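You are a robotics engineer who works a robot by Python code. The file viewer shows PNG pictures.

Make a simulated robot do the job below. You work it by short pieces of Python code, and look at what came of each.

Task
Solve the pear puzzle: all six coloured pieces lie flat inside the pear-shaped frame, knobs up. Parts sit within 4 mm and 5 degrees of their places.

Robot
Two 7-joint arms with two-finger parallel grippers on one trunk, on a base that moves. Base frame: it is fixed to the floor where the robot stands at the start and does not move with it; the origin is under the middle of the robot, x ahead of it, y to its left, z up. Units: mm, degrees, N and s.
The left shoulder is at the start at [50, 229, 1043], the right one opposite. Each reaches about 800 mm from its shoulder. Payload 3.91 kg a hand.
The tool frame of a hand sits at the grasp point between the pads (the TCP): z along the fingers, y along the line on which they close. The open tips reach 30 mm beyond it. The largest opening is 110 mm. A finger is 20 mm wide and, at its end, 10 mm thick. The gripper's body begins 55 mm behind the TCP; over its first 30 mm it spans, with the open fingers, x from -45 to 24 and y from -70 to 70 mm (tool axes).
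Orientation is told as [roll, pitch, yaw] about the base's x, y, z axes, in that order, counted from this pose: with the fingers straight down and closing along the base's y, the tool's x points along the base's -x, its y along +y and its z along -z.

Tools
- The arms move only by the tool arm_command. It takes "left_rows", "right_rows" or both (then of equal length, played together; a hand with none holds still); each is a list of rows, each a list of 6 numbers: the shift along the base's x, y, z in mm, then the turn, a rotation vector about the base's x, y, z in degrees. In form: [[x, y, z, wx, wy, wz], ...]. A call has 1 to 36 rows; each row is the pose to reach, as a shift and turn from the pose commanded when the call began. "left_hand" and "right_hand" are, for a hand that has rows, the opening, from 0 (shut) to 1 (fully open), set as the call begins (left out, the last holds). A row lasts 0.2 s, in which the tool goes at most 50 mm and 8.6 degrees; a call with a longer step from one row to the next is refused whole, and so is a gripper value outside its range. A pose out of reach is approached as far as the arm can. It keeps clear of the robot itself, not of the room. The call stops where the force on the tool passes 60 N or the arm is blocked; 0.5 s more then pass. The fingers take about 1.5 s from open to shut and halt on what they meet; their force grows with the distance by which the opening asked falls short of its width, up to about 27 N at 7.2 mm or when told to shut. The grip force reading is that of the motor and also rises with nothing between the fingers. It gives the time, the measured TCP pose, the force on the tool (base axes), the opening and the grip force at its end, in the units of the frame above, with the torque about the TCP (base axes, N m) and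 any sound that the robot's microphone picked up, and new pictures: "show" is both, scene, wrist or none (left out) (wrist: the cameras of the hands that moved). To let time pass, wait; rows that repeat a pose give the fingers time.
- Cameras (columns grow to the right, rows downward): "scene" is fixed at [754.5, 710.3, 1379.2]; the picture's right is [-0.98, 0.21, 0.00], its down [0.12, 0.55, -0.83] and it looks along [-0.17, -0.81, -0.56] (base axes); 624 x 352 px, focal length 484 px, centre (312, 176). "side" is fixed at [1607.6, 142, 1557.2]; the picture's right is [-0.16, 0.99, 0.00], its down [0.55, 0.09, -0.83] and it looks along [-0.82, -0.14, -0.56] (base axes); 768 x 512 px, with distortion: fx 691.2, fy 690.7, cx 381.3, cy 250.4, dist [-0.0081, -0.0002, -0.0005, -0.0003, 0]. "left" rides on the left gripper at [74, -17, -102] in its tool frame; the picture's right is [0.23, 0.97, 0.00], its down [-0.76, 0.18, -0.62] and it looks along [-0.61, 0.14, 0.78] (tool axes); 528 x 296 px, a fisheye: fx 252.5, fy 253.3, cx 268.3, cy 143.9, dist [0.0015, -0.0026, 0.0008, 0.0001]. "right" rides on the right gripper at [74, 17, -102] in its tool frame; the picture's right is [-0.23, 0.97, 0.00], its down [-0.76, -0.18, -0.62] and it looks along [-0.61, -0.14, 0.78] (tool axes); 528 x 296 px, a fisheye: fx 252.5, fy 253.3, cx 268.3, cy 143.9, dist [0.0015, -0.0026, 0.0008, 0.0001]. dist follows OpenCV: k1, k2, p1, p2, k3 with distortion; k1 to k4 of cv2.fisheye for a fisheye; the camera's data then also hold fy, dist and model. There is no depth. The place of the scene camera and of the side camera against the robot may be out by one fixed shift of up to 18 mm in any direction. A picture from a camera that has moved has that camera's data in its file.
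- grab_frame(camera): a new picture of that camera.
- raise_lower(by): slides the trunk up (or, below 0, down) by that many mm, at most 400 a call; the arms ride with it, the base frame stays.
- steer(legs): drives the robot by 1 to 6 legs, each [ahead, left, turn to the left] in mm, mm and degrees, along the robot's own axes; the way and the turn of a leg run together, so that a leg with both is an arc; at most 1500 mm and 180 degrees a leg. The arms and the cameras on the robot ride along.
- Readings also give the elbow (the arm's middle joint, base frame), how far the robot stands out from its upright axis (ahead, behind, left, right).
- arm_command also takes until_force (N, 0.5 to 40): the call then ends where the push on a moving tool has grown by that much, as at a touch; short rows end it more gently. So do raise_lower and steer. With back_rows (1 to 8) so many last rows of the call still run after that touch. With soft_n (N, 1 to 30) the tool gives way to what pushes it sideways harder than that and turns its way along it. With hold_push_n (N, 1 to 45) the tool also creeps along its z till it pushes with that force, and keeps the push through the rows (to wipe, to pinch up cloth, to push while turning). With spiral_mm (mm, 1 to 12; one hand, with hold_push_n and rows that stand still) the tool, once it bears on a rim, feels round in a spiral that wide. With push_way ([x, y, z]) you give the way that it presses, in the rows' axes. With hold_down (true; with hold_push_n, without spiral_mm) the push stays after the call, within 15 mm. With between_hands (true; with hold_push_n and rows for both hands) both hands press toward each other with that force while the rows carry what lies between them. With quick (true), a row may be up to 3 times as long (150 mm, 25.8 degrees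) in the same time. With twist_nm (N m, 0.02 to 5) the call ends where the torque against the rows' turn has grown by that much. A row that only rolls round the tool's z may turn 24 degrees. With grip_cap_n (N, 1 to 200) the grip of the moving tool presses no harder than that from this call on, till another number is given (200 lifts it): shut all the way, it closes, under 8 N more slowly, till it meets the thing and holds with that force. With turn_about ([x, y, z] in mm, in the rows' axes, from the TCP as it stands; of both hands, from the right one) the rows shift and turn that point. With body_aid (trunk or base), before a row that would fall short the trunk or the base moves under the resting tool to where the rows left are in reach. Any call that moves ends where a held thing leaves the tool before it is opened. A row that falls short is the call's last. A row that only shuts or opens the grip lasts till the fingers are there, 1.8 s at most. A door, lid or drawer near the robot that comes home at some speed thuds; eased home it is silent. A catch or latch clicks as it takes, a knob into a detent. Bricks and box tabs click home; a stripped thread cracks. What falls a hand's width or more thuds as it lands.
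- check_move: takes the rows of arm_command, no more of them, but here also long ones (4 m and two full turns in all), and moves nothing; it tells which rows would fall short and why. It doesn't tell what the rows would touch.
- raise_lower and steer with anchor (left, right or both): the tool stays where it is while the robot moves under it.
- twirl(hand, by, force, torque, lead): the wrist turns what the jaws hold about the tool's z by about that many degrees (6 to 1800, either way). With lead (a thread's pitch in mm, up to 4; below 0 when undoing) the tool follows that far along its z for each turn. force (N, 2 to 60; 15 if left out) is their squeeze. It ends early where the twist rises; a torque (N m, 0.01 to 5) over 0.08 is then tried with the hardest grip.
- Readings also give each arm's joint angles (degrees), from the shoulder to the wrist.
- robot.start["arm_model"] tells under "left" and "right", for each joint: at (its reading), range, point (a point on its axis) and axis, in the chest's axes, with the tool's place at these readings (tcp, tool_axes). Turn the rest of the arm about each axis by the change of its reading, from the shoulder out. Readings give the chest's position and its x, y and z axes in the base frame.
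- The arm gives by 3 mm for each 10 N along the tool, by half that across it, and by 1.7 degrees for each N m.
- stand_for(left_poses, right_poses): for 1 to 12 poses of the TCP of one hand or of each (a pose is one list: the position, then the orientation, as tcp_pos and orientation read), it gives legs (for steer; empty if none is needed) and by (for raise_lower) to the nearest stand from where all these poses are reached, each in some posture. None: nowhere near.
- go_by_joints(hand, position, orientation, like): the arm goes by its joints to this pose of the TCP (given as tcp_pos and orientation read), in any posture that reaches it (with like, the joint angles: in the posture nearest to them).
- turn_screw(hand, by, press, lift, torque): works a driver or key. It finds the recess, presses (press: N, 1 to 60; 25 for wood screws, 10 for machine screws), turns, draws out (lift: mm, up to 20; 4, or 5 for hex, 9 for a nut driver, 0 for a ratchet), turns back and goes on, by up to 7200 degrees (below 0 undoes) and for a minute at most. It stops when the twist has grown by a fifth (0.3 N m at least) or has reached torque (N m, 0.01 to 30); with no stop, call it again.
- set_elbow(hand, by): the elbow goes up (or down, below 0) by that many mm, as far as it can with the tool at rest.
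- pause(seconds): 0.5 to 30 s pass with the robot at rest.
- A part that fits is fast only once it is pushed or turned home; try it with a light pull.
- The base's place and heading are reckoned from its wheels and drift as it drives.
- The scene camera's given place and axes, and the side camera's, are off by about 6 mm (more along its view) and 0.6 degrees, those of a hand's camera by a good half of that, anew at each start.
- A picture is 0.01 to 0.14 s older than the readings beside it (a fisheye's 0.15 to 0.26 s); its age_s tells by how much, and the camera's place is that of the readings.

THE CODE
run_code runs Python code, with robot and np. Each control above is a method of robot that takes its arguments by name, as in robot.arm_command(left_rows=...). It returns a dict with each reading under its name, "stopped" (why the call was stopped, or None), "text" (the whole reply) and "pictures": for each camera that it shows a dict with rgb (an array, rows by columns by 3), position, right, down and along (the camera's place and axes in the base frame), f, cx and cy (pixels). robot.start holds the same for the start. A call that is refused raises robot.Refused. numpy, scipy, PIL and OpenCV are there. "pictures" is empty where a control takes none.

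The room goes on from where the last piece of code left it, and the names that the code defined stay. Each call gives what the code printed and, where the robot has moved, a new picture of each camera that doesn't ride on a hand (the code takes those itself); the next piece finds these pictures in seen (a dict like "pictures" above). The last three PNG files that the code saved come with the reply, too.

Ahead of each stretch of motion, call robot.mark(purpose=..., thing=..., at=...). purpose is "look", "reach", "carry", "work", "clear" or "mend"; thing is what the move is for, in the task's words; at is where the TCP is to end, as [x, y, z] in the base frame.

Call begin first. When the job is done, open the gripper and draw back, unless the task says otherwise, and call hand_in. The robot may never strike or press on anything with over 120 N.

Request:
begin()

```text
The code runs in /workdir/runs/start0.
time: 0.0
left_tcp_pos: [405.2, 207.2, 1075.8]
left_orientation: [0.0, 0.0, 0.1]
left_force: [-0.1, -0.4, 0.0]
left_ft_torque: [-0.01, 0.0, 0.02]
left_grip_width: 109.8
left_gripper_force: 0.0
left_joint angles: [111.1, 45.5, -75.5, 100.9, -68.0, 115.2, -117.7]
left_elbow: [262.1, 437.5, 1130.2]
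right_tcp_pos: [322.3, -140.8, 1057.2]
right_orientation: [0.1, 0.1, 0.0]
right_force: [0.5, 0.4, 0.2]
right_ft_torque: [0.02, 0.03, 0.04]
right_grip_width: 109.9
right_gripper_force: 0.1
right_joint angles: [103.6, 38.4, -62.9, 117.1, -61.9, 115.2, -92.2]
right_elbow: [294.7, -407.6, 1112.3]
trunk travel left (down, up): [-263.0, 240.0]
robot x, y, heading: [2.1, -0.7, -0.0]
stands out: [451.0, 295.0, 505.0, 477.0]
chest position: [-0.7, -0.9, 1043.1]
chest axes: [[1.0, 0.0, 0.0], [0.0, 1.0, 0.0], [0.0, 0.0, 1.0]]
at 0 s; pictures: scene, side
```

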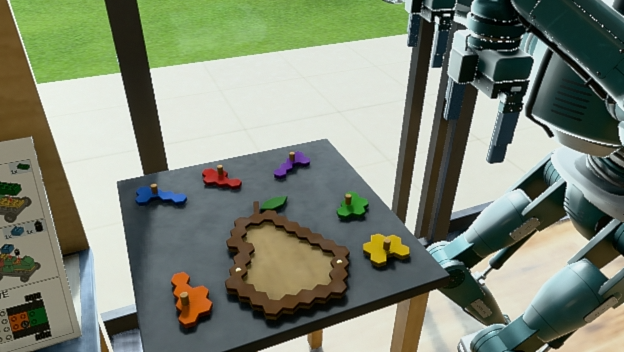

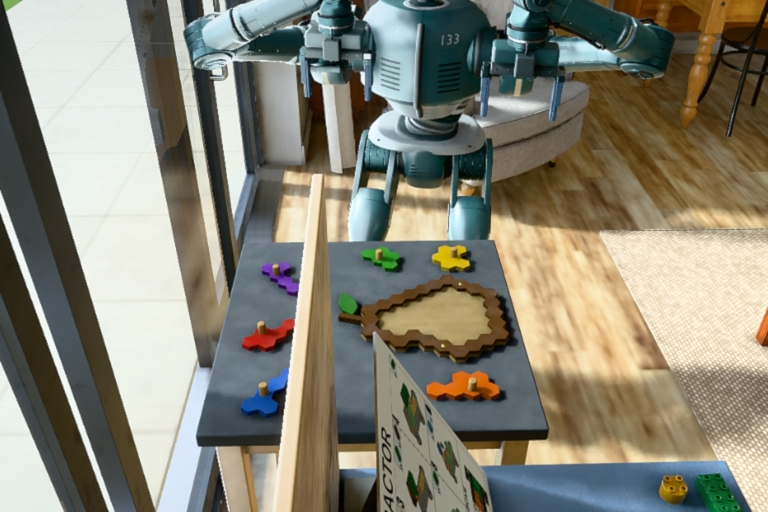

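```python
from PIL import Image
import cv2, json
print(robot.start.keys())
P={}
for c in ['scene','side','left','right']:
    r=robot.grab_frame(camera=c)
    P[c]=r['pictures'][c]
    print(c,{k:v for k,v in P[c].items() if k!='rgb'})
def sv(a,n,s=1,box=None):
    im=Image.fromarray(a)
    if box: im=im.crop(box)
    im=im.resize((int(im.width*s),int(im.height*s)),Image.BICUBIC); im.save(n)
sv(P['scene']['rgb'],'a.png',4,(110,130,450,352))
sv(P['side']['rgb'],'b.png',4,(200,220,550,450))
sv(np.vstack([P['left']['rgb'],P['right']['rgb']]),'c.png',2)
print(robot.start['arm_model'])
```

```text
dict_keys(['stopped', 'text', 'time', 'left_tcp_pos', 'left_orientation', 'left_force', 'left_ft_torque', 'left_grip_width', 'left_gripper_force', 'left_joint angles', 'left_elbow', 'right_tcp_pos', 'right_orientation', 'right_force', 'right_ft_torque', 'right_grip_width', 'right_gripper_force', 'right_joint angles', 'right_elbow', 'trunk travel left (down, up)', 'robot x, y, heading', 'stands out', 'chest position', 'chest axes', 'pictures', 'arm_model'])
scene {'position': array([ 754.5,  710.3, 1379.2]), 'right': array([-0.9775,  0.2107,  0.    ]), 'down': array([ 0.1191,  0.5523, -0.8251]), 'along': array([-0.1739, -0.8066, -0.5649]), 'f': 483.6, 'cx': 312.0, 'cy': 176.0, 'age_s': 0.034}
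side {'position': array([1607.6,  142. , 1557.2]), 'right': array([-0.1647,  0.9863,  0.    ]), 'down': array([ 0.5513,  0.0921, -0.8292]), 'along': array([-0.8179, -0.1366, -0.559 ]), 'f': 691.2, 'cx': 381.3, 'cy': 250.4, 'fy': 690.7, 'dist': array([-0.0081, -0.0002, -0.0005, -0.0003,  0.    ]), 'model': 'radial', 'age_s': 0.031}
left {'position': array([ 330.9,  190.2, 1174.7]), 'right': array([-0.2278,  0.9737,  0.0029]), 'down': array([0.7615, 0.1763, 0.6238]), 'along': array([ 0.6068,  0.1443, -0.7816]), 'f': 252.5, 'cx': 268.3, 'cy': 143.9, 'fy': 253.3, 'dist': array([ 0.0015, -0.0026,  0.0008,  0.0001]), 'model': 'fisheye', 'age_s': 0.248}
right {'position': array([ 248. , -123.3, 1160.9]), 'right': array([2.282e-01, 9.736e-01, 4.000e-04]), 'down': array([ 0.7619, -0.1789,  0.6225]), 'along': array([ 0.6061, -0.1417, -0.7826]), 'f': 252.5, 'cx': 268.3, 'cy': 143.9, 'fy': 253.3, 'dist': array([ 0.0015, -0.0026,  0.0008,  0.0001]), 'model': 'fisheye', 'age_s': 0.215}
{'left': {'at': [111.07, 45.52, -75.53, 100.9, -68.05, 115.16, -117.66], 'range': [[-66.0, 170.0], [-23.0, 147.0], [-147.0, 147.0], [2.0, 144.0], [-164.0, 164.0], [-115.0, 115.0], [-172.0, 172.0]], 'point': [[50.0, 164.6, 0.0], [50.0, 229.0, 0.0], [110.8, 295.4, 23.4], [263.8, 436.6, 87.7], [319.1, 371.2, 135.3], [405.0, 207.7, 222.1], [405.1, 207.7, 167.1]], 'axis': [[0.0, -1.0, 0.0], [-0.3596, 0.0, 0.9331], [-0.6538, -0.7135, -0.2519], [0.5145, -0.1751, -0.8394], [-0.4211, 0.8011, -0.4252], [0.8851, 0.4653, 0.0001], [-0.0001, 0.0, 1.0]], 'slides': [False, False, False, False, False, False, False], 'tcp': [405.1, 207.7, 32.1], 'tool_axes': [[-1.0, -0.0013, -0.0001], [-0.0013, 1.0, 0.0], [0.0001, 0.0, -1.0]]}, 'right': {'at': [103.62, 38.43, -62.93, 117.13, -61.94, 115.16, -92.24], 'range': [[-66.0, 170.0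], [-23.0, 147.0], [-147.0, 147.0], [2.0, 144.0], [-164.0, 164.0], [-115.0, 115.0], [-172.0, 172.0]], 'point': [[50.0, -164.6, 0.0], [50.0, -229.0, 0.0], [120.8, -286.8, 17.2], [294.6, -407.7, 68.6], [315.6, -325.6, 118.0], [322.9, -141.1, 204.8], [322.9, -141.1, 149.8]], 'axis': [[0.0, -1.0, 0.0], [0.2355, 0.0, -0.9719], [0.7613, -0.6215, 0.1845], [-0.4846, -0.3564, 0.7988], [0.0361, 0.9043, 0.4254], [-0.9992, 0.0397, 0.0004], [-0.0004, 0.0003, -1.0]], 'slides': [False, False, False, False, False, False, False], 'tcp': [322.9, -141.1, 14.8], 'tool_axes': [[-1.0, 0.0005, 0.0004], [0.0005, 1.0, 0.0003], [-0.0004, 0.0003, -1.0]]}}
at 0 s; pictures: a.png, b.png, c.png
```

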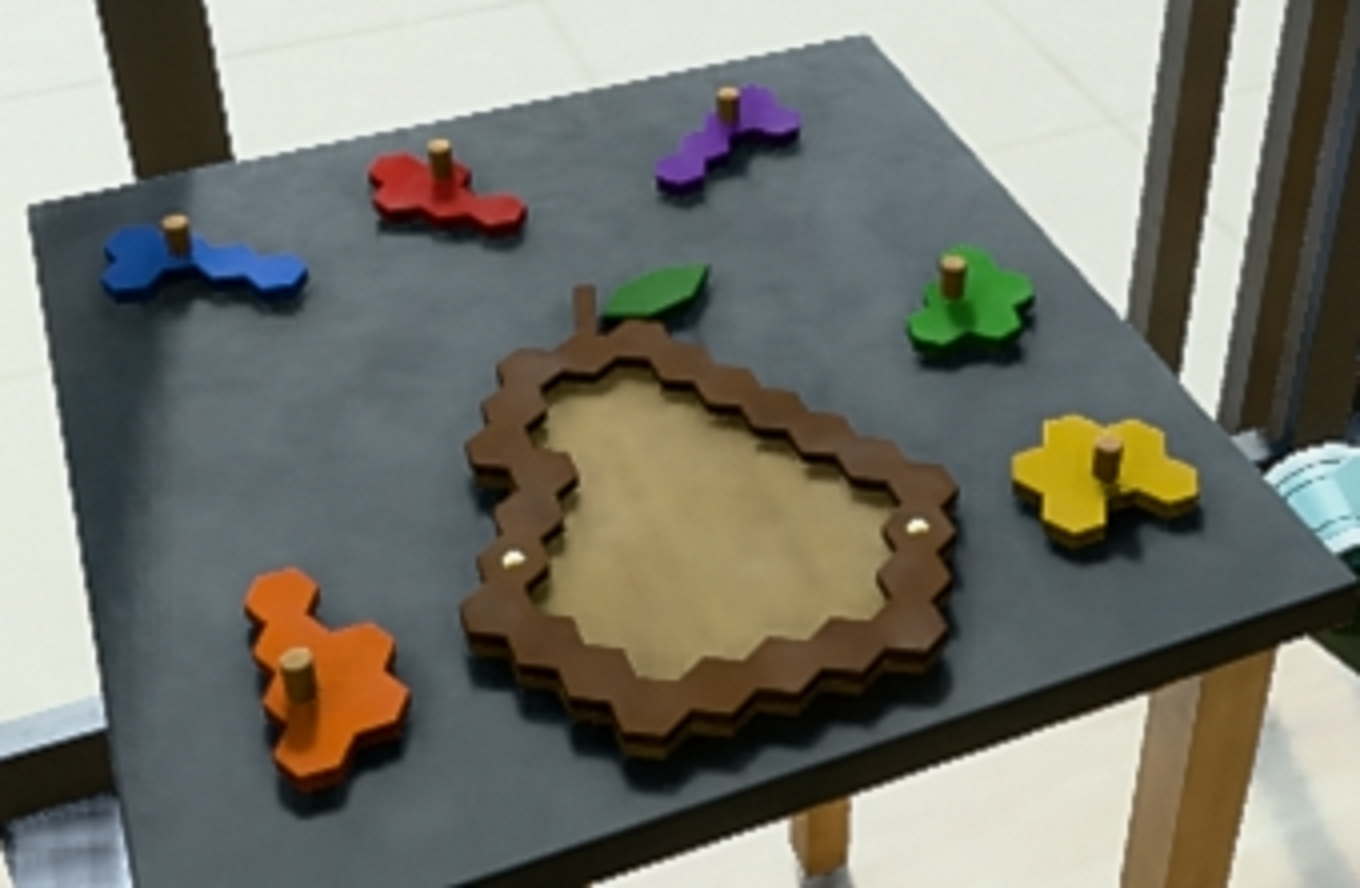

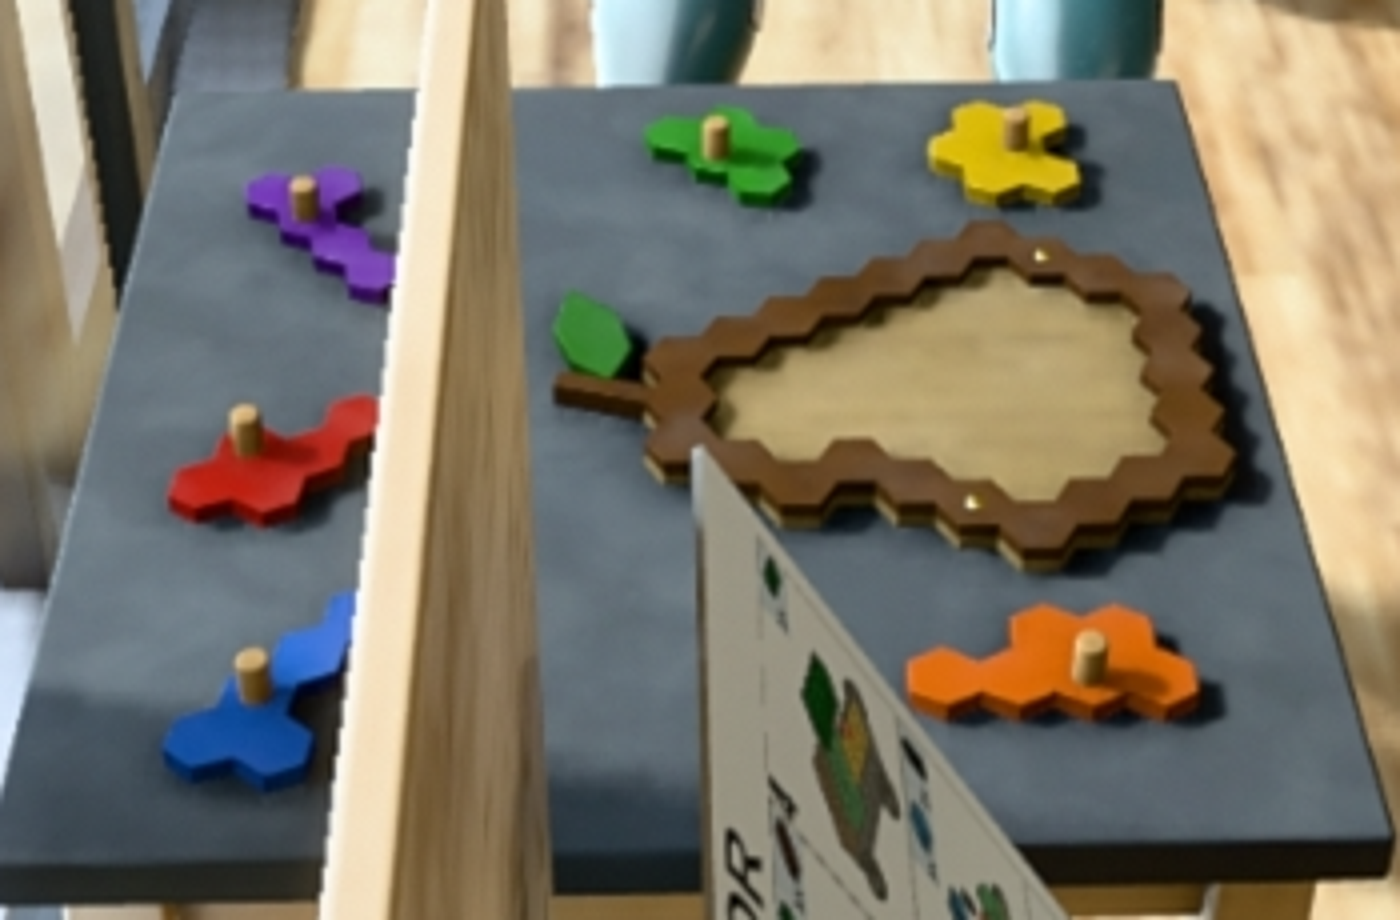

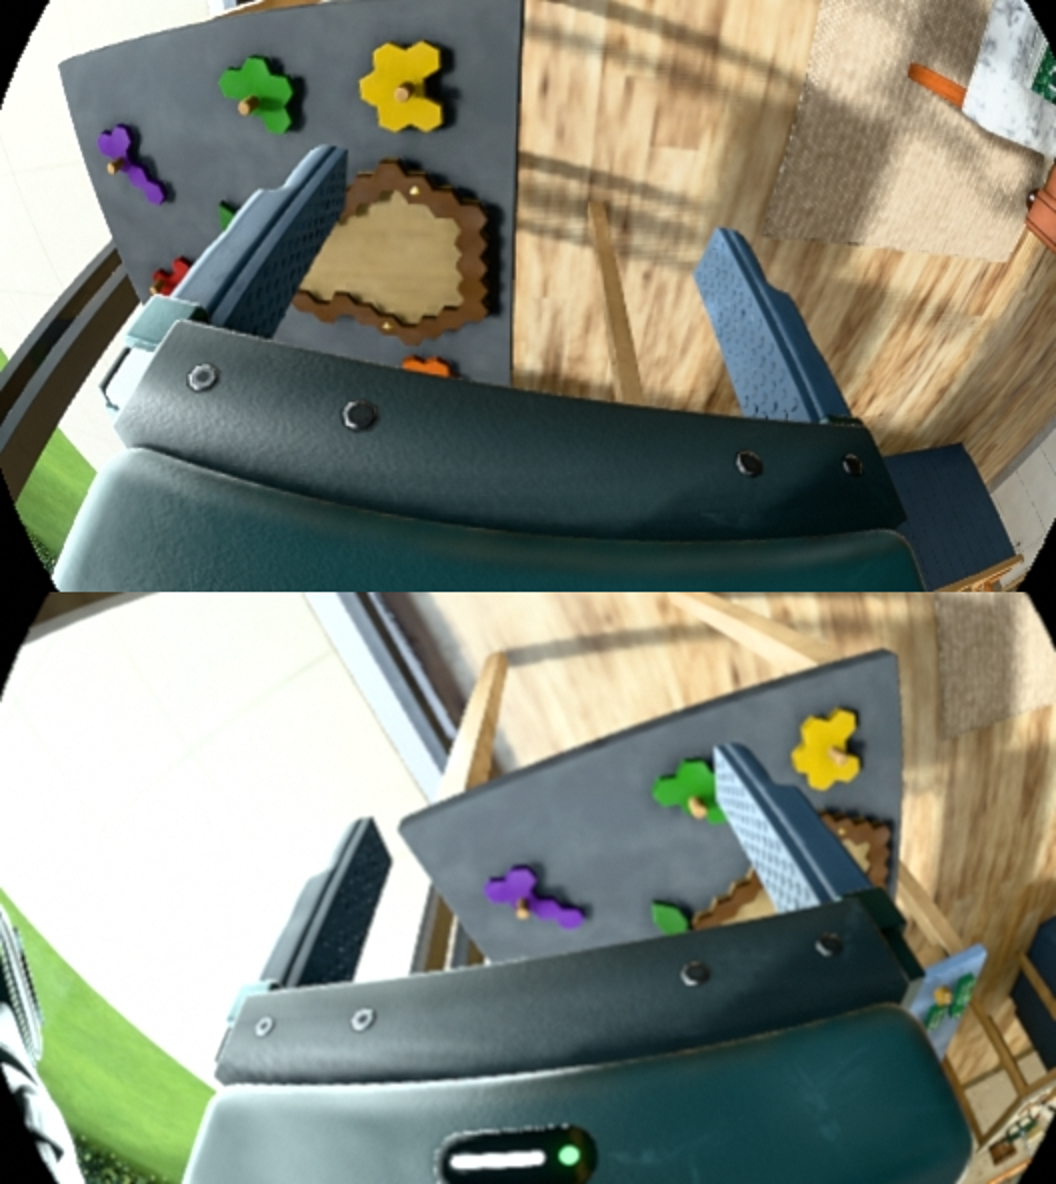

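```python
from scipy.optimize import least_squares
from scipy.spatial.transform import Rotation as Rot
def Rm(c): return np.array([c['right'],c['down'],c['along']],float)
def proj(c,X):
    X=np.asarray(X,float); q=(X-c['position'])@Rm(c).T
    x=q[...,0]/q[...,2]; y=q[...,1]/q[...,2]
    m=c.get('model')
    if m=='fisheye':
        rr=np.hypot(q[...,0],q[...,1])+1e-12; th=np.arctan2(rr,q[...,2]); k=c['dist']
        td=th*(1+k[0]*th**2+k[1]*th**4+k[2]*th**6+k[3]*th**8)
        x=q[...,0]/rr*td; y=q[...,1]/rr*td
    elif m=='radial':
        k1,k2,p1,p2,k3=c['dist']; r2=x*x+y*y; f=1+k1*r2+k2*r2**2+k3*r2**3
        x,y=x*f+2*p1*x*y+p2*(r2+2*x*x), y*f+p1*(r2+2*y*y)+2*p2*x*y
    return np.stack([c['cx']+c['f']*x, c['cy']+c.get('fy',c['f'])*y],-1)
def ray(c,uv):
    uv=np.asarray(uv,float)
    x=(uv[...,0]-c['cx'])/c['f']; y=(uv[...,1]-c['cy'])/c.get('fy',c['f'])
    m=c.get('model')
    if m=='fisheye':
        td=np.hypot(x,y)+1e-12; th=td.copy(); k=c['dist']
        for _ in range(8): th=td/(1+k[0]*th**2+k[1]*th**4+k[2]*th**6+k[3]*th**8)
        d=np.stack([x/td*np.sin(th),y/td*np.sin(th),np.cos(th)],-1)
    else:
        if m=='radial':
            k1,k2,p1,p2,k3=c['dist']; x0,y0=x,y
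            for _ in range(8):
                r2=x*x+y*y; f=1+k1*r2+k2*r2**2+k3*r2**3
                x,y=(x0-2*p1*x*y-p2*(r2+2*x*x))/f,(y0-p1*(r2+2*y*y)-2*p2*x*y)/f
        d=np.stack([x,y,np.ones_like(x)],-1)
    d=d@Rm(c); return d/np.linalg.norm(d,axis=-1,keepdims=True)
def onz(c,uv,z):
    d=ray(c,uv); t=(z-c['position'][2])/d[...,2]; return c['position']+d*t[...,None]
def tri(obs):
    A=np.zeros((3,3));b=np.zeros(3)
    for c,uv in obs:
        d=ray(c,uv); M=np.eye(3)-np.outer(d,d); A+=M; b+=M@c['position']
    X=np.linalg.solve(A,b); return X,[np.round(proj(c,X)-uv,1) for c,uv in obs]
sc=lambda u,v:('scene',np.array([110+u/4,130+v/4]))
sd=lambda u,v:('side',np.array([200+u/4,220+v/4]))
lf=lambda u,v:('left',np.array([u/2,v/2]))
rt=lambda u,v:('right',np.array([u/2,v/2-296]))
F={'yellow':[sc(1109,443),sd(1016,113),lf(402,94),rt(843,759)],
'green':[sc(953,262),sd(715,122),lf(244,107),rt(699,813)],
'purple':[sc(728,93),sd(303,183),lf(112,168),rt(523,913)],
'red':[sc(440,146),sd(244,413)],
'blue':[sc(175,220),sd(252,657)],
'orange':[sc(296,658),sd(1091,641)],
'pin1':[sc(917,526),sd(1041,256),lf(415,190),rt(842,831)],
'pin2':[sc(513,559),sd(973,501),lf(387,325)],
'c_nr':[sc(866,35),sd(178,92),lf(60,65),rt(400,824)],
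'c_nl':[sd(1174,81),rt(893,652)],
'c_fr':[sc(28,207),sd(-12,864)],
'leaf':[sc(710,264),sd(570,291),rt(652,902)]}
for k,o in F.items():
    X,e=tri([(P[c],uv) for c,uv in o]); print(k,X.round(1),e)
    if len(o)>2:
        X,e=tri([(P[c],uv) for c,uv in o[:2]]); print('    fixed',X.round(1),e)
    if len(o)>3:
        X,e=tri([(P[c],uv) for c,uv in o[2:]]); print('    hands',X.round(1),e)
```

```text
yellow [469.  104.5 791.7] [array([ 8.9, -0.2]), array([3.5, 4. ]), array([-5.8,  2.8]), array([-2. ,  3.4])]
    fixed [482.7 101.3 801.1] [array([ 1.5, -4.2]), array([1.7, 3.7])]
    hands [465.4 112.  785.7] [array([-0.2,  0.3]), array([ 0. , -0.3])]
green [501.2 -40.4 790.2] [array([7.8, 0.8]), array([3.7, 4.6]), array([-4.6,  4.1]), array([-3.3,  3.6])]
    fixed [514.8 -42.7 801.5] [array([ 1.3, -3.5]), array([1.4, 3.6])]
    hands [495.3 -33.  787. ] [array([-0.3,  0.7]), array([ 0.1, -0.8])]
purple [ 584.9 -224.8  787.9] [array([6.5, 1.6]), array([4. , 5.8]), array([-2.4,  3.6]), array([-4.1,  4.5])]
    fixed [ 597.3 -225.3  801.7] [array([ 1.1, -3. ]), array([1.3, 3.6])]
    hands [ 574.5 -213.6  788.4] [array([ 0. , -0.1]), array([0., 0.])]
red [ 762.  -201.6  802.2] [array([ 1. , -2.7]), array([1.5, 3.4])]
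blue [ 899.6 -154.5  804.6] [array([ 1. , -2.3]), array([1.5, 3.1])]
orange [837.5 157.6 803.1] [array([ 1.7, -3.5]), array([2.2, 3.2])]
pin1 [563.2 123.8 775.9] [array([9. , 0.7]), array([3.3, 4. ]), array([-4.6,  2.7]), array([-1.7,  3.2])]
    fixed [576.5 121.  786.9] [array([ 1.4, -3.8]), array([1.7, 3.4])]
    hands [559.7 130.7 770.1] [array([-0.1,  0.2]), array([ 0. , -0.2])]
pin2 [741.8 106.2 777.2] [array([6.8, 0.4]), array([2.6, 5. ]), array([-3.7,  3.8])]
    fixed [749.8 105.5 787.7] [array([ 1.6, -3.6]), array([2. , 3.4])]
c_nr [ 476.3 -325.8  756. ] [array([6.5, 1.6]), array([4.5, 6.2]), array([-2.4,  2.8]), array([-5.2,  6.6])]
    fixed [ 490.8 -326.   771.5] [array([ 1.1, -3.1]), array([1.3, 3.8])]
    hands [ 466.2 -309.8  758.3] [array([ 0.5, -1.2]), array([-0. ,  1.4])]
c_nl [373.3 174.9 766.4] [array([ 0.4, -0.2]), array([-0.5,  0.1])]
c_fr [ 986.6 -229.1  774.3] [array([ 1. , -2.1]), array([1.5, 3.1])]
leaf [621.1 -90.9 771.8] [array([6.2, 0.4]), array([2.4, 4.1]), array([-2.7,  6. ])]
    fixed [631.7 -90.3 782.3] [array([ 1.1, -2.8]), array([1.4, 3.1])]
at 0 s; pictures: none, as the robot has not moved
```

```python
import copy
def adj(c,p):
    d=dict(c); R=Rot.from_rotvec(np.radians(p[3:6])).as_matrix()
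    d['position']=c['position']+p[:3]
    for k in ['right','down','along']: d[k]=R@c[k]
    return d
names=list(F); cams=['scene','side','left','right']
X0=np.array([tri([(P[c],uv) for c,uv in F[k]])[0] for k in names])
sig={'scene':[12]*3+[.5]*3,'side':[12]*3+[.5]*3,'left':[2.5]*3+[.25]*3,'right':[2.5]*3+[.25]*3}
def res(v):
    C={c:adj(P[c],v[6*i:6*i+6]) for i,c in enumerate(cams)}; X=v[24:].reshape(-1,3); r=[]
    for i,k in enumerate(names):
        for c,uv in F[k]: r+=list((proj(C[c],X[i])-uv)/0.5)
    for i,c in enumerate(cams): r+=list(v[6*i:6*i+6]/np.array(sig[c]))
    return np.array(r)
s=least_squares(res,np.r_[np.zeros(24),X0.ravel()])
print(s.x[:24].reshape(4,6).round(2),np.sqrt(np.mean(s.fun**2)))
for k,x in zip(names,s.x[24:].reshape(-1,3)): print(k,x.round(1))
C0={c:adj(P[c],s.x[6*i:6*i+6]) for i,c in enumerate(cams)}
XB=dict(zip(names,s.x[24:].reshape(-1,3)))
def ortho(c,z,xr=(380,960),yr=(-300,240),s=2,img=None):
    # up = +x, left = +y
    xs=xr[1]-(np.arange(int((xr[1]-xr[0])*s))+.5)/s; ys=yr[1]-(np.arange(int((yr[1]-yr[0])*s))+.5)/s
    G=np.stack(list(np.meshgrid(xs,ys,indexing='ij'))+[np.full((len(xs),len(ys)),float(z))],-1)
    uv=(proj(c,G)-0.5).astype(np.float32)
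    return cv2.remap(c['rgb'] if img is None else img,uv[...,0],uv[...,1],cv2.INTER_CUBIC)
for c,n in zip(['scene','side','left'],'abc'): sv(ortho(C0[c],770),n+'.png')
```

```text
[[-6.99 10.39 -4.92  0.34  0.25 -0.5 ]
 [-7.69  2.66 -6.41  0.27 -0.64 -0.48]
 [ 1.62  0.7  -1.35  0.21 -0.04 -0.02]
 [-0.99 -1.26  1.84 -0.22  0.06  0.21]] 0.572215423986845
yellow [467.8 113.4 780.1]
green [499.  -32.9 780. ]
purple [ 581.  -217.4  780.1]
red [ 747.3 -195.2  780.6]
blue [ 886.8 -148.8  783.5]
orange [827.3 166.8 783.3]
pin1 [562.6 132.2 765.6]
pin2 [738.1 114.9 767.2]
c_nr [ 471.6 -318.2  747.4]
c_nl [376.8 190.1 746.6]
c_fr [ 973.9 -225.2  752.2]
leaf [616.3 -82.7 759.7]
at 0 s; pictures: a.png, b.png, c.png
```

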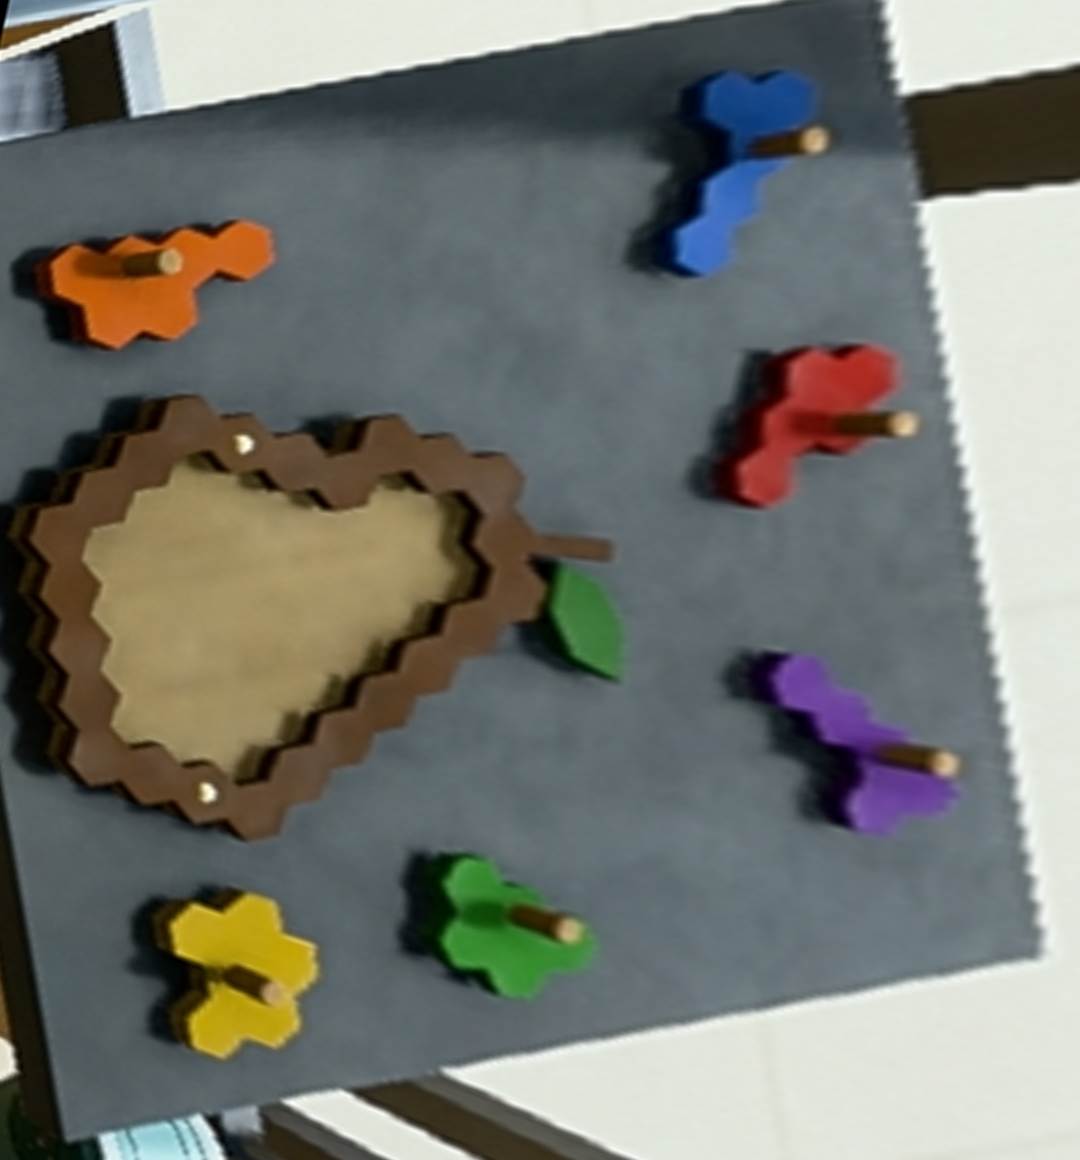

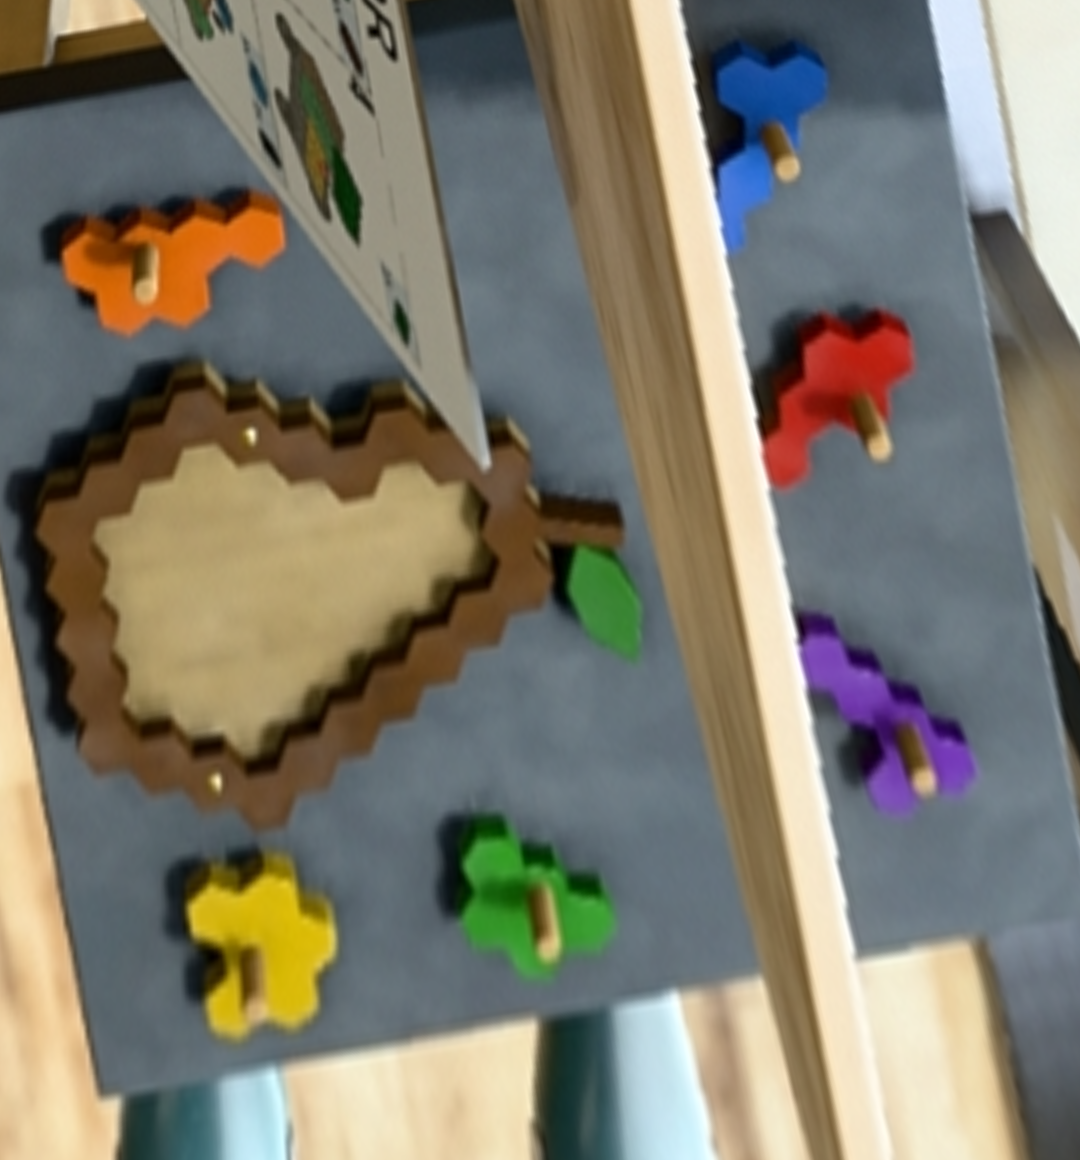

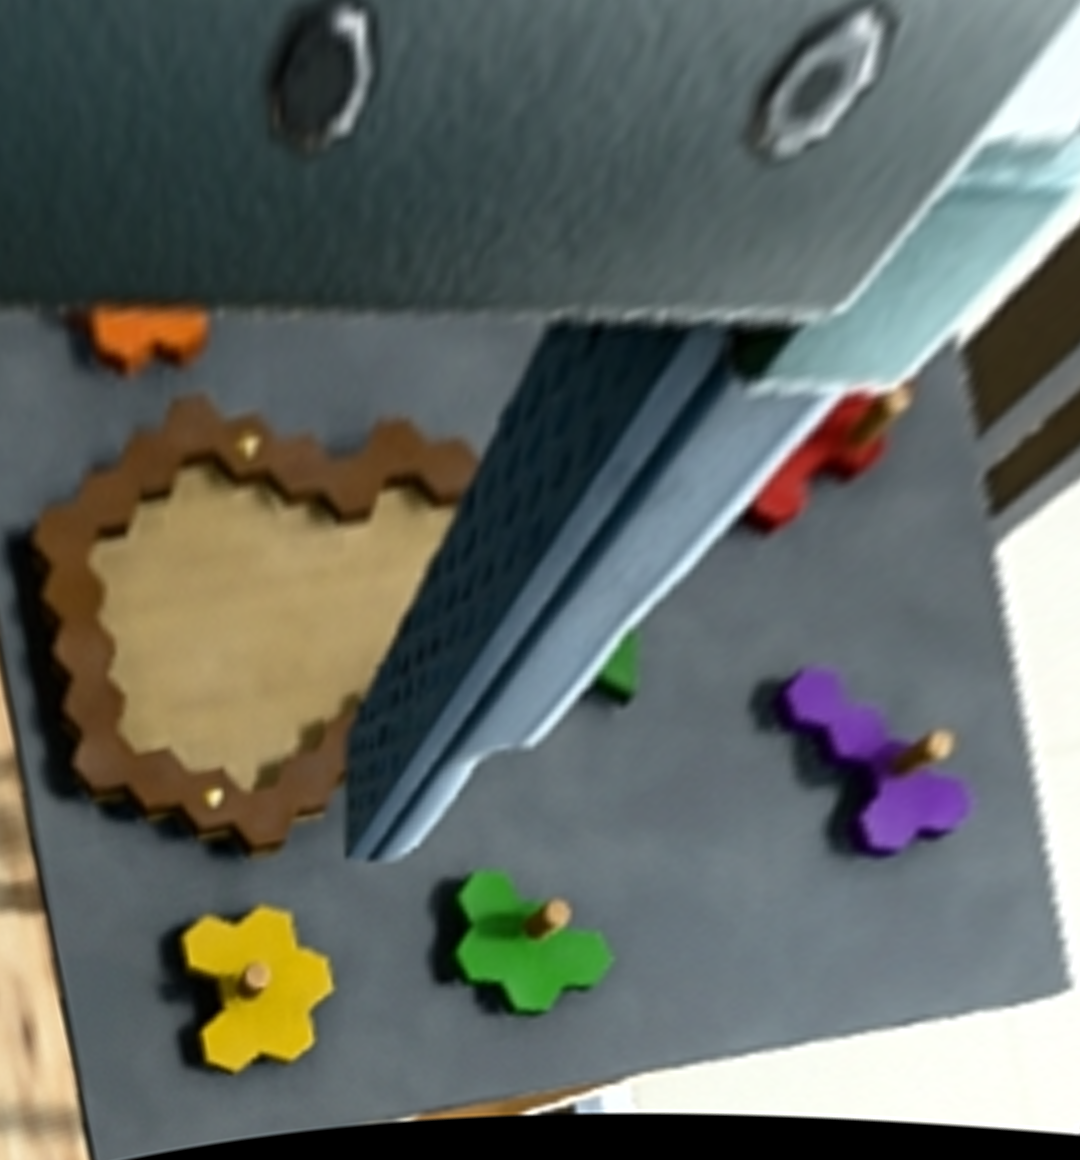

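```python
cols=['yellow','green','purple','red','blue','orange']
def res2(v):
    r=list(res(v)); X=dict(zip(names,v[24:].reshape(-1,3)))
    for g in [cols,['pin1','pin2'],['c_nr','c_nl','c_fr']]:
        z=np.array([X[k][2] for k in g]); r+=list((z-z.mean())/0.3)
    return np.array(r)
s=least_squares(res2,s.x)
print(s.x[:24].reshape(4,6).round(2),np.sqrt(np.mean(s.fun**2)))
C0={c:adj(P[c],s.x[6*i:6*i+6]) for i,c in enumerate(cams)}
XB=dict(zip(names,s.x[24:].reshape(-1,3)))
for k in names: print(k,XB[k].round(1))
zk=XB['red'][2]
rows=[]
for c in ['scene','side','left']:
    rows.append(np.hstack([ortho(C0[c],zk-22,(XB[k][0]-75,XB[k][0]+75),(XB[k][1]-75,XB[k][1]+75),3) for k in cols]))
A=np.vstack(rows); sv(A[:,:1350],'a.png'); sv(A[:900,1350:],'b.png')
sv(np.hstack([ortho(C0[c],XB['pin1'][2]-2,(520,780),(-60,240),3) for c in ['scene','side']]),'c.png')
```

```text
[[ -5.1    9.35  -9.06   0.22   0.65  -0.46]
 [ -4.86   1.92 -13.46   0.27  -0.26  -0.51]
 [  1.63   0.66  -1.46   0.13   0.06   0.  ]
 [ -1.2   -1.15   2.43  -0.2    0.1    0.22]] 0.5894808337174169
yellow [466.9 113.1 781.1]
green [498.  -32.9 781.1]
purple [ 580.  -217.   781.1]
red [ 746.2 -194.6  781. ]
blue [ 884.6 -149.2  781.1]
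orange [825.1 166.3 781.2]
pin1 [561.4 132.  766.5]
pin2 [736.5 114.6 766.6]
c_nr [ 470.7 -317.6  749. ]
c_nl [375.9 189.5 749. ]
c_fr [ 971.4 -225.8  749.1]
leaf [615.1 -82.5 760.3]
Traceback (most recent call last):
  File "code4", line 16, in <module>
    rows.append(np.hstack([ortho(C0[c],zk-22,(XB[k][0]-75,XB[k][0]+75),(XB[k][1]-75,XB[k][1]+75),3) for k in cols]))
                ~~~~~~~~~^^^^^^^^^^^^^^^^^^^^^^^^^^^^^^^^^^^^^^^^^^^^^^^^^^^^^^^^^^^^^^^^^^^^^^^^^^^^^^^^^^^^^^^^^^
ValueError: all the input array dimensions except for the concatenation axis must match exactly, but along dimension 0, the array at index 0 has size 449 and the array at index 1 has size 450
at 0 s; pictures: none, as the robot has not moved
```

```python
def grid(z,xr,yr,s):
    xs=xr[1]-(np.arange(round((xr[1]-xr[0])*s))+.5)/s; ys=yr[1]-(np.arange(round((yr[1]-yr[0])*s))+.5)/s
    return np.stack(list(np.meshgrid(xs,ys,indexing='ij'))+[np.full((len(xs),len(ys)),float(z))],-1)
def ortho(c,z,xr=(380,960),yr=(-300,240),s=2,img=None):
    uv=(proj(c,grid(z,xr,yr,s))-0.5).astype(np.float32)
    return cv2.remap(c['rgb'] if img is None else img,uv[...,0],uv[...,1],cv2.INTER_CUBIC)
rows=[]
for c in ['scene','side','left']:
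    rows.append(np.hstack([ortho(C0[c],zk-22,(XB[k][0]-75,XB[k][0]+75),(XB[k][1]-75,XB[k][1]+75),3) for k in cols]))
A=np.vstack(rows); sv(A[:,:1350],'a.png'); sv(A[:900,1350:],'b.png')
sv(np.hstack([ortho(C0[c],XB['pin1'][2]-2,(520,780),(-60,240),3) for c in ['scene','side']]),'c.png')
```

```text
at 0 s; pictures: a.png, b.png, c.png
```

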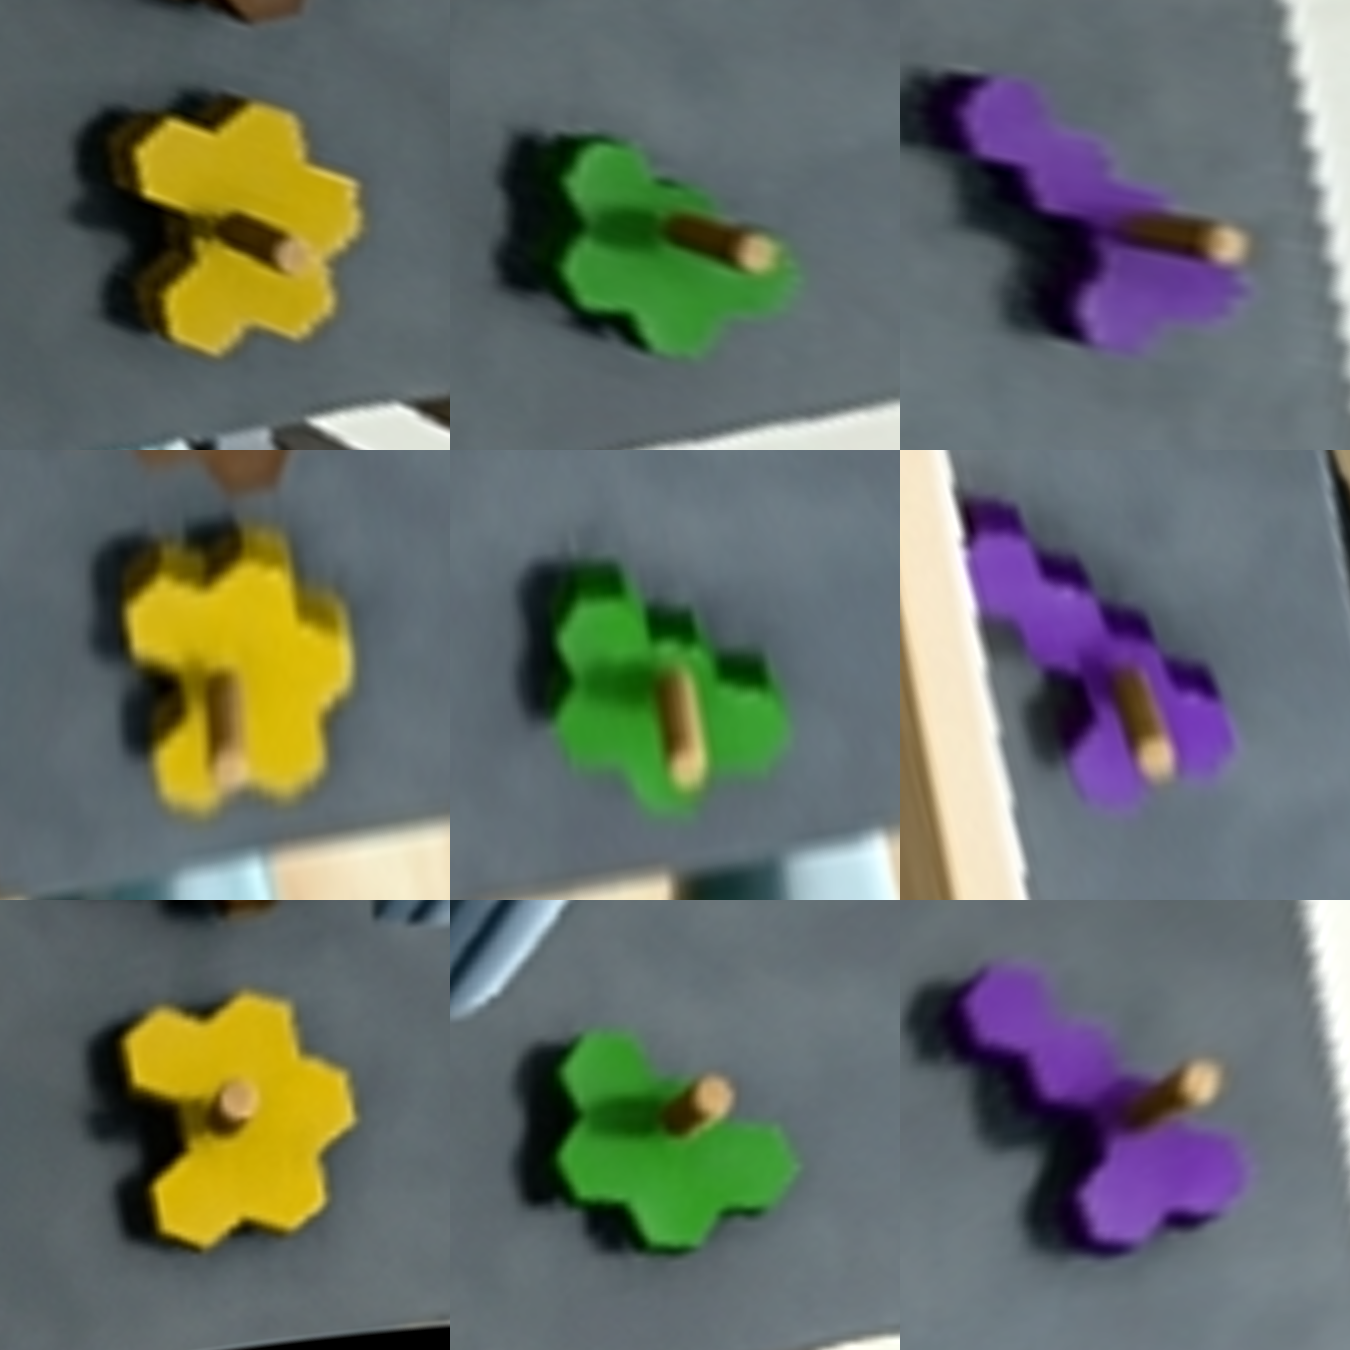

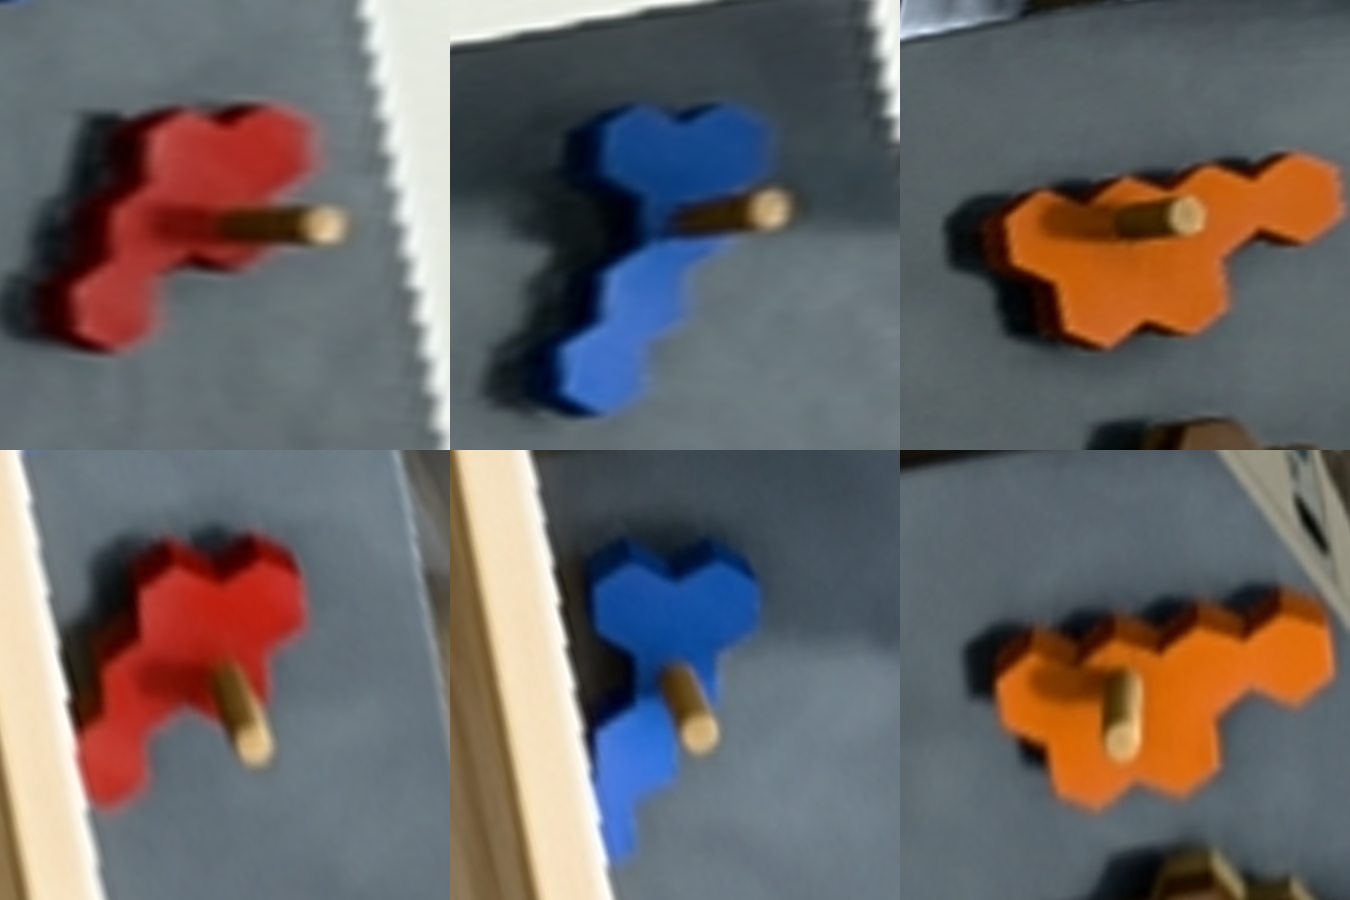

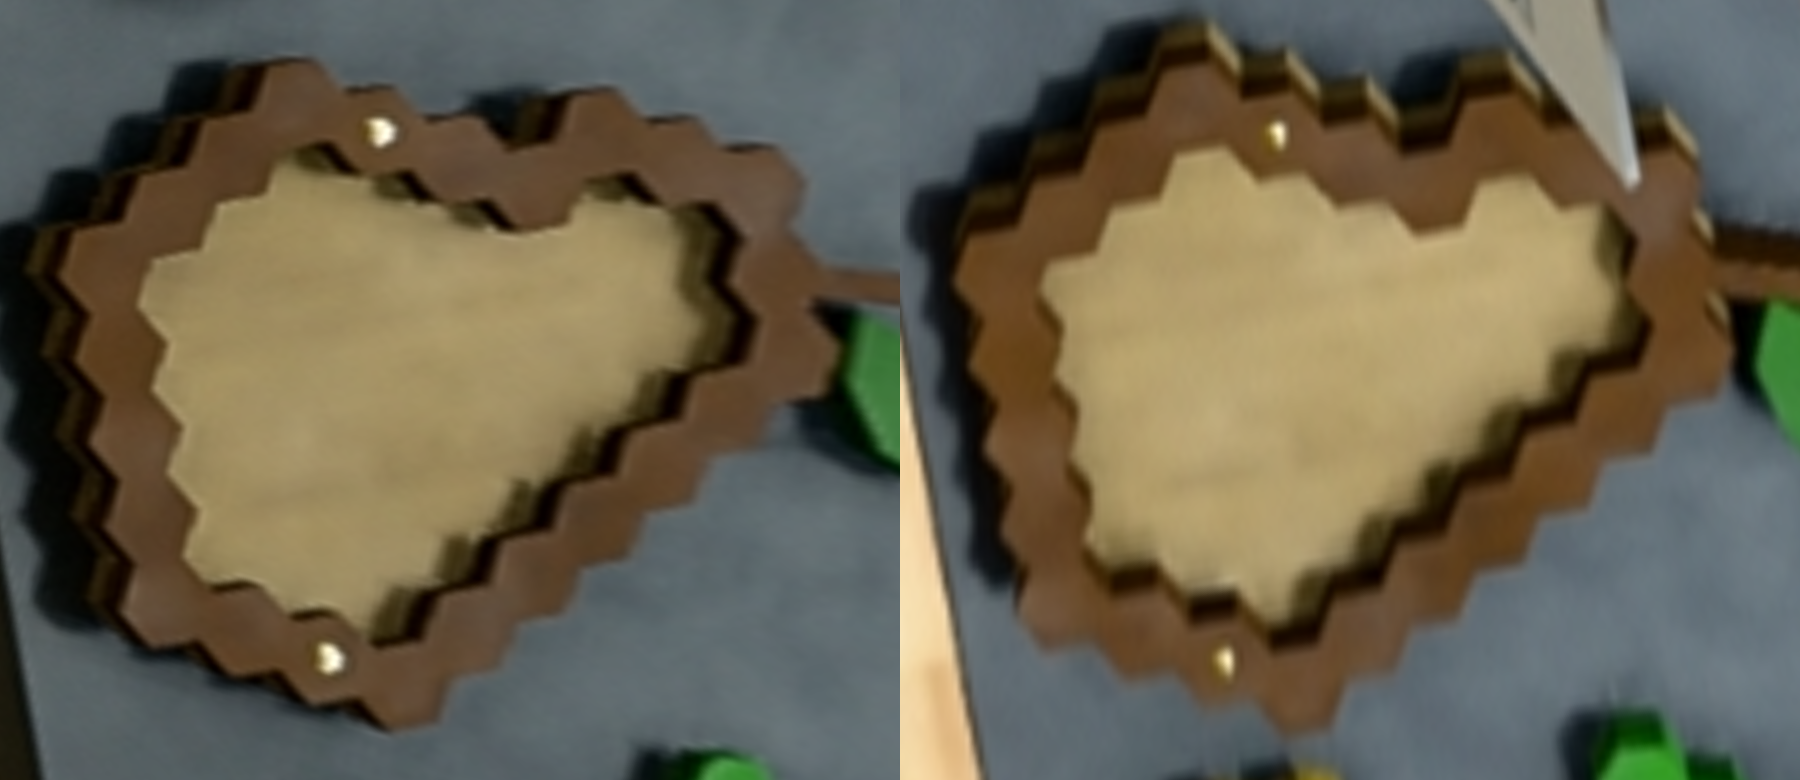

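```python
board=[(i,j) for j,(a,b) in {0:(0,3),-1:(0,4),-2:(0,5),-3:(1,5),-4:(2,5),-5:(3,5),-6:(4,6),-7:(5,6)}.items() for i in range(a,b+1)]
SH={'yellow':[(0,0),(1,0),(0,1),(-1,1),(0,-1),(1,-1)],
'green':[(0,0),(1,0),(0,1),(-1,1),(-1,0)],
'purple':[(0,0),(1,0),(2,0),(-1,0),(-1,1)],
'red':[(0,0),(0,1),(-1,1),(-1,0),(-1,-1)],
'blue':[(0,0),(0,1),(-1,1),(0,-1),(0,-2)],
'orange':[(0,0),(-1,0),(1,0),(2,0),(0,-1),(1,-1)]}
TH={'yellow':11-90,'green':146-90,'purple':139-90,'red':5-90,'blue':1-90,'orange':9-90}
def rot60(c,k):
    i,j=c
    for _ in range(k%6): i,j=-j,i+j
    return (i,j)
B=set(board)
PL={k:[(r,o,frozenset((rot60(c,r)[0]+o[0],rot60(c,r)[1]+o[1]) for c in SH[k])) for r in range(6) for o in board] for k in cols}
PL={k:[p for p in v if p[2]<=B] for k,v in PL.items()}
sols=[]
def solve(free,left,cur):
    if not left: sols.append(dict(cur)); return
    c=min(free)
    for k in left:
        for p in PL[k]:
            if c in p[2] and p[2]<=free: solve(free-p[2],[x for x in left if x!=k],cur+[(k,p)])
solve(frozenset(B),cols,[])
print(len(board),len(sols))
wrap=lambda a:(a+180)%360-180
for so in sols: print({k:(so[k][0],so[k][1],wrap(10+60*so[k][0]-TH[k])) for k in cols})
NB=[(1,0),(0,1),(-1,1),(-1,0),(0,-1),(1,-1)]
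def cxy(c,p=28.): return p*np.array([c[0]+.5*c[1],np.sqrt(3)/2*c[1]])
def R2(a): a=np.radians(a); return np.array([[np.cos(a),-np.sin(a)],[np.sin(a),np.cos(a)]])
def outline(cells,p=28.,inset=0.):
    # CCW polygon
    S=set(cells); E={}
    for c in cells:
        for k,n in enumerate(NB):
            if (c[0]+n[0],c[1]+n[1]) not in S:
                a=cxy(c,1)+R2(60*k-30)@[1/np.sqrt(3),0]; b=cxy(c,1)+R2(60*k+30)@[1/np.sqrt(3),0]
                E[tuple(np.round(a,3)+0.)]=(a,tuple(np.round(b,3)+0.),R2(60*k)@[1,0])
    k0=min(E); k=k0; V=[];N=[]
    while True:
        a,k,n=E[k]; V.append(a*p); N.append(n)
        if k==k0: break
    V=np.array(V);N=np.array(N); Np=np.roll(N,1,0)
    return V-inset*(N+Np)/(1+(N*Np).sum(1))[:,None]
ring=sorted({(c[0]+n[0],c[1]+n[1]) for c in board for n in NB}-B)
d=XB['pin2'][:2]-XB['pin1'][:2]; m=cxy((7,-2))
thF=np.degrees(np.arctan2(d[1],d[0])-np.arctan2(m[1],m[0])); oF=(XB['pin1'][:2]+XB['pin2'][:2])/2-R2(thF)@(cxy((-1,-1))+cxy((6,-3)))/2
print(thF,oF)
FR=np.r_[oF,thF]; PO={k:np.r_[XB[k][:2],TH[k]] for k in cols}
def W(pose,V): return V@R2(pose[2]).T+pose[:2]
RGB={'yellow':(255,230,0),'green':(0,220,0),'purple':(170,0,255),'red':(255,0,0),'blue':(0,80,255),'orange':(255,130,0)}
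def drawo(im,V,col,xr,yr,s,t=1):
    pts=np.stack([(yr[1]-V[:,1])*s-.5,(xr[1]-V[:,0])*s-.5],-1)
    cv2.polylines(im,[np.round(pts*16).astype(np.int32)],True,col,t,cv2.LINE_AA,4)
def target(so,k,FR,p=28.): return np.r_[FR[:2]+R2(FR[2])@cxy(so[k][1],p),FR[2]+60*so[k][0]]
xr,yr=(400,960),(-290,240)
im=ortho(C0['scene'],759,xr,yr,2.4)
for k in cols: drawo(im,W(PO[k],outline(SH[k],28,.7)),(255,255,255),xr,yr,2.4)
sv(im,'a.png')
xr,yr=(520,780),(-60,240); ims=[]
for so in sols[:4]:
    im=ortho(C0['scene'],764.5,xr,yr,2.5)
    drawo(im,W(FR,outline(board)),(255,255,255),xr,yr,2.5);drawo(im,W(FR,outline(board+ring)),(255,255,255),xr,yr,2.5)
    for k in cols:
        T=target(so,k,FR); drawo(im,W(T,outline(SH[k],28,1.5)),RGB[k],xr,yr,2.5,2); drawo(im,W(T,outline([(0,0)],12)),RGB[k],xr,yr,2.5,2); print(k,T.round(1))
    ims.append(im)
if ims: sv(np.hstack(ims),'b.png')
```

```text
32 1
{'yellow': (0, (4, -2), 89), 'green': (4, (5, -6), -166), 'purple': (0, (1, -2), -39), 'red': (2, (3, -3), -145), 'blue': (4, (3, -5), -21), 'orange': (0, (1, 0), 91)}
10.437280035848792 [598.84428962 163.40995484]
yellow [690.2 130.9  10.4]
green [680.3  30.5 250.4]
purple [607.6 115.7  10.4]
red [653.3  99.5 130.4]
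blue [634.6  46.7 250.4]
orange [626.4 168.5  10.4]
at 0 s; pictures: a.png, b.png
```

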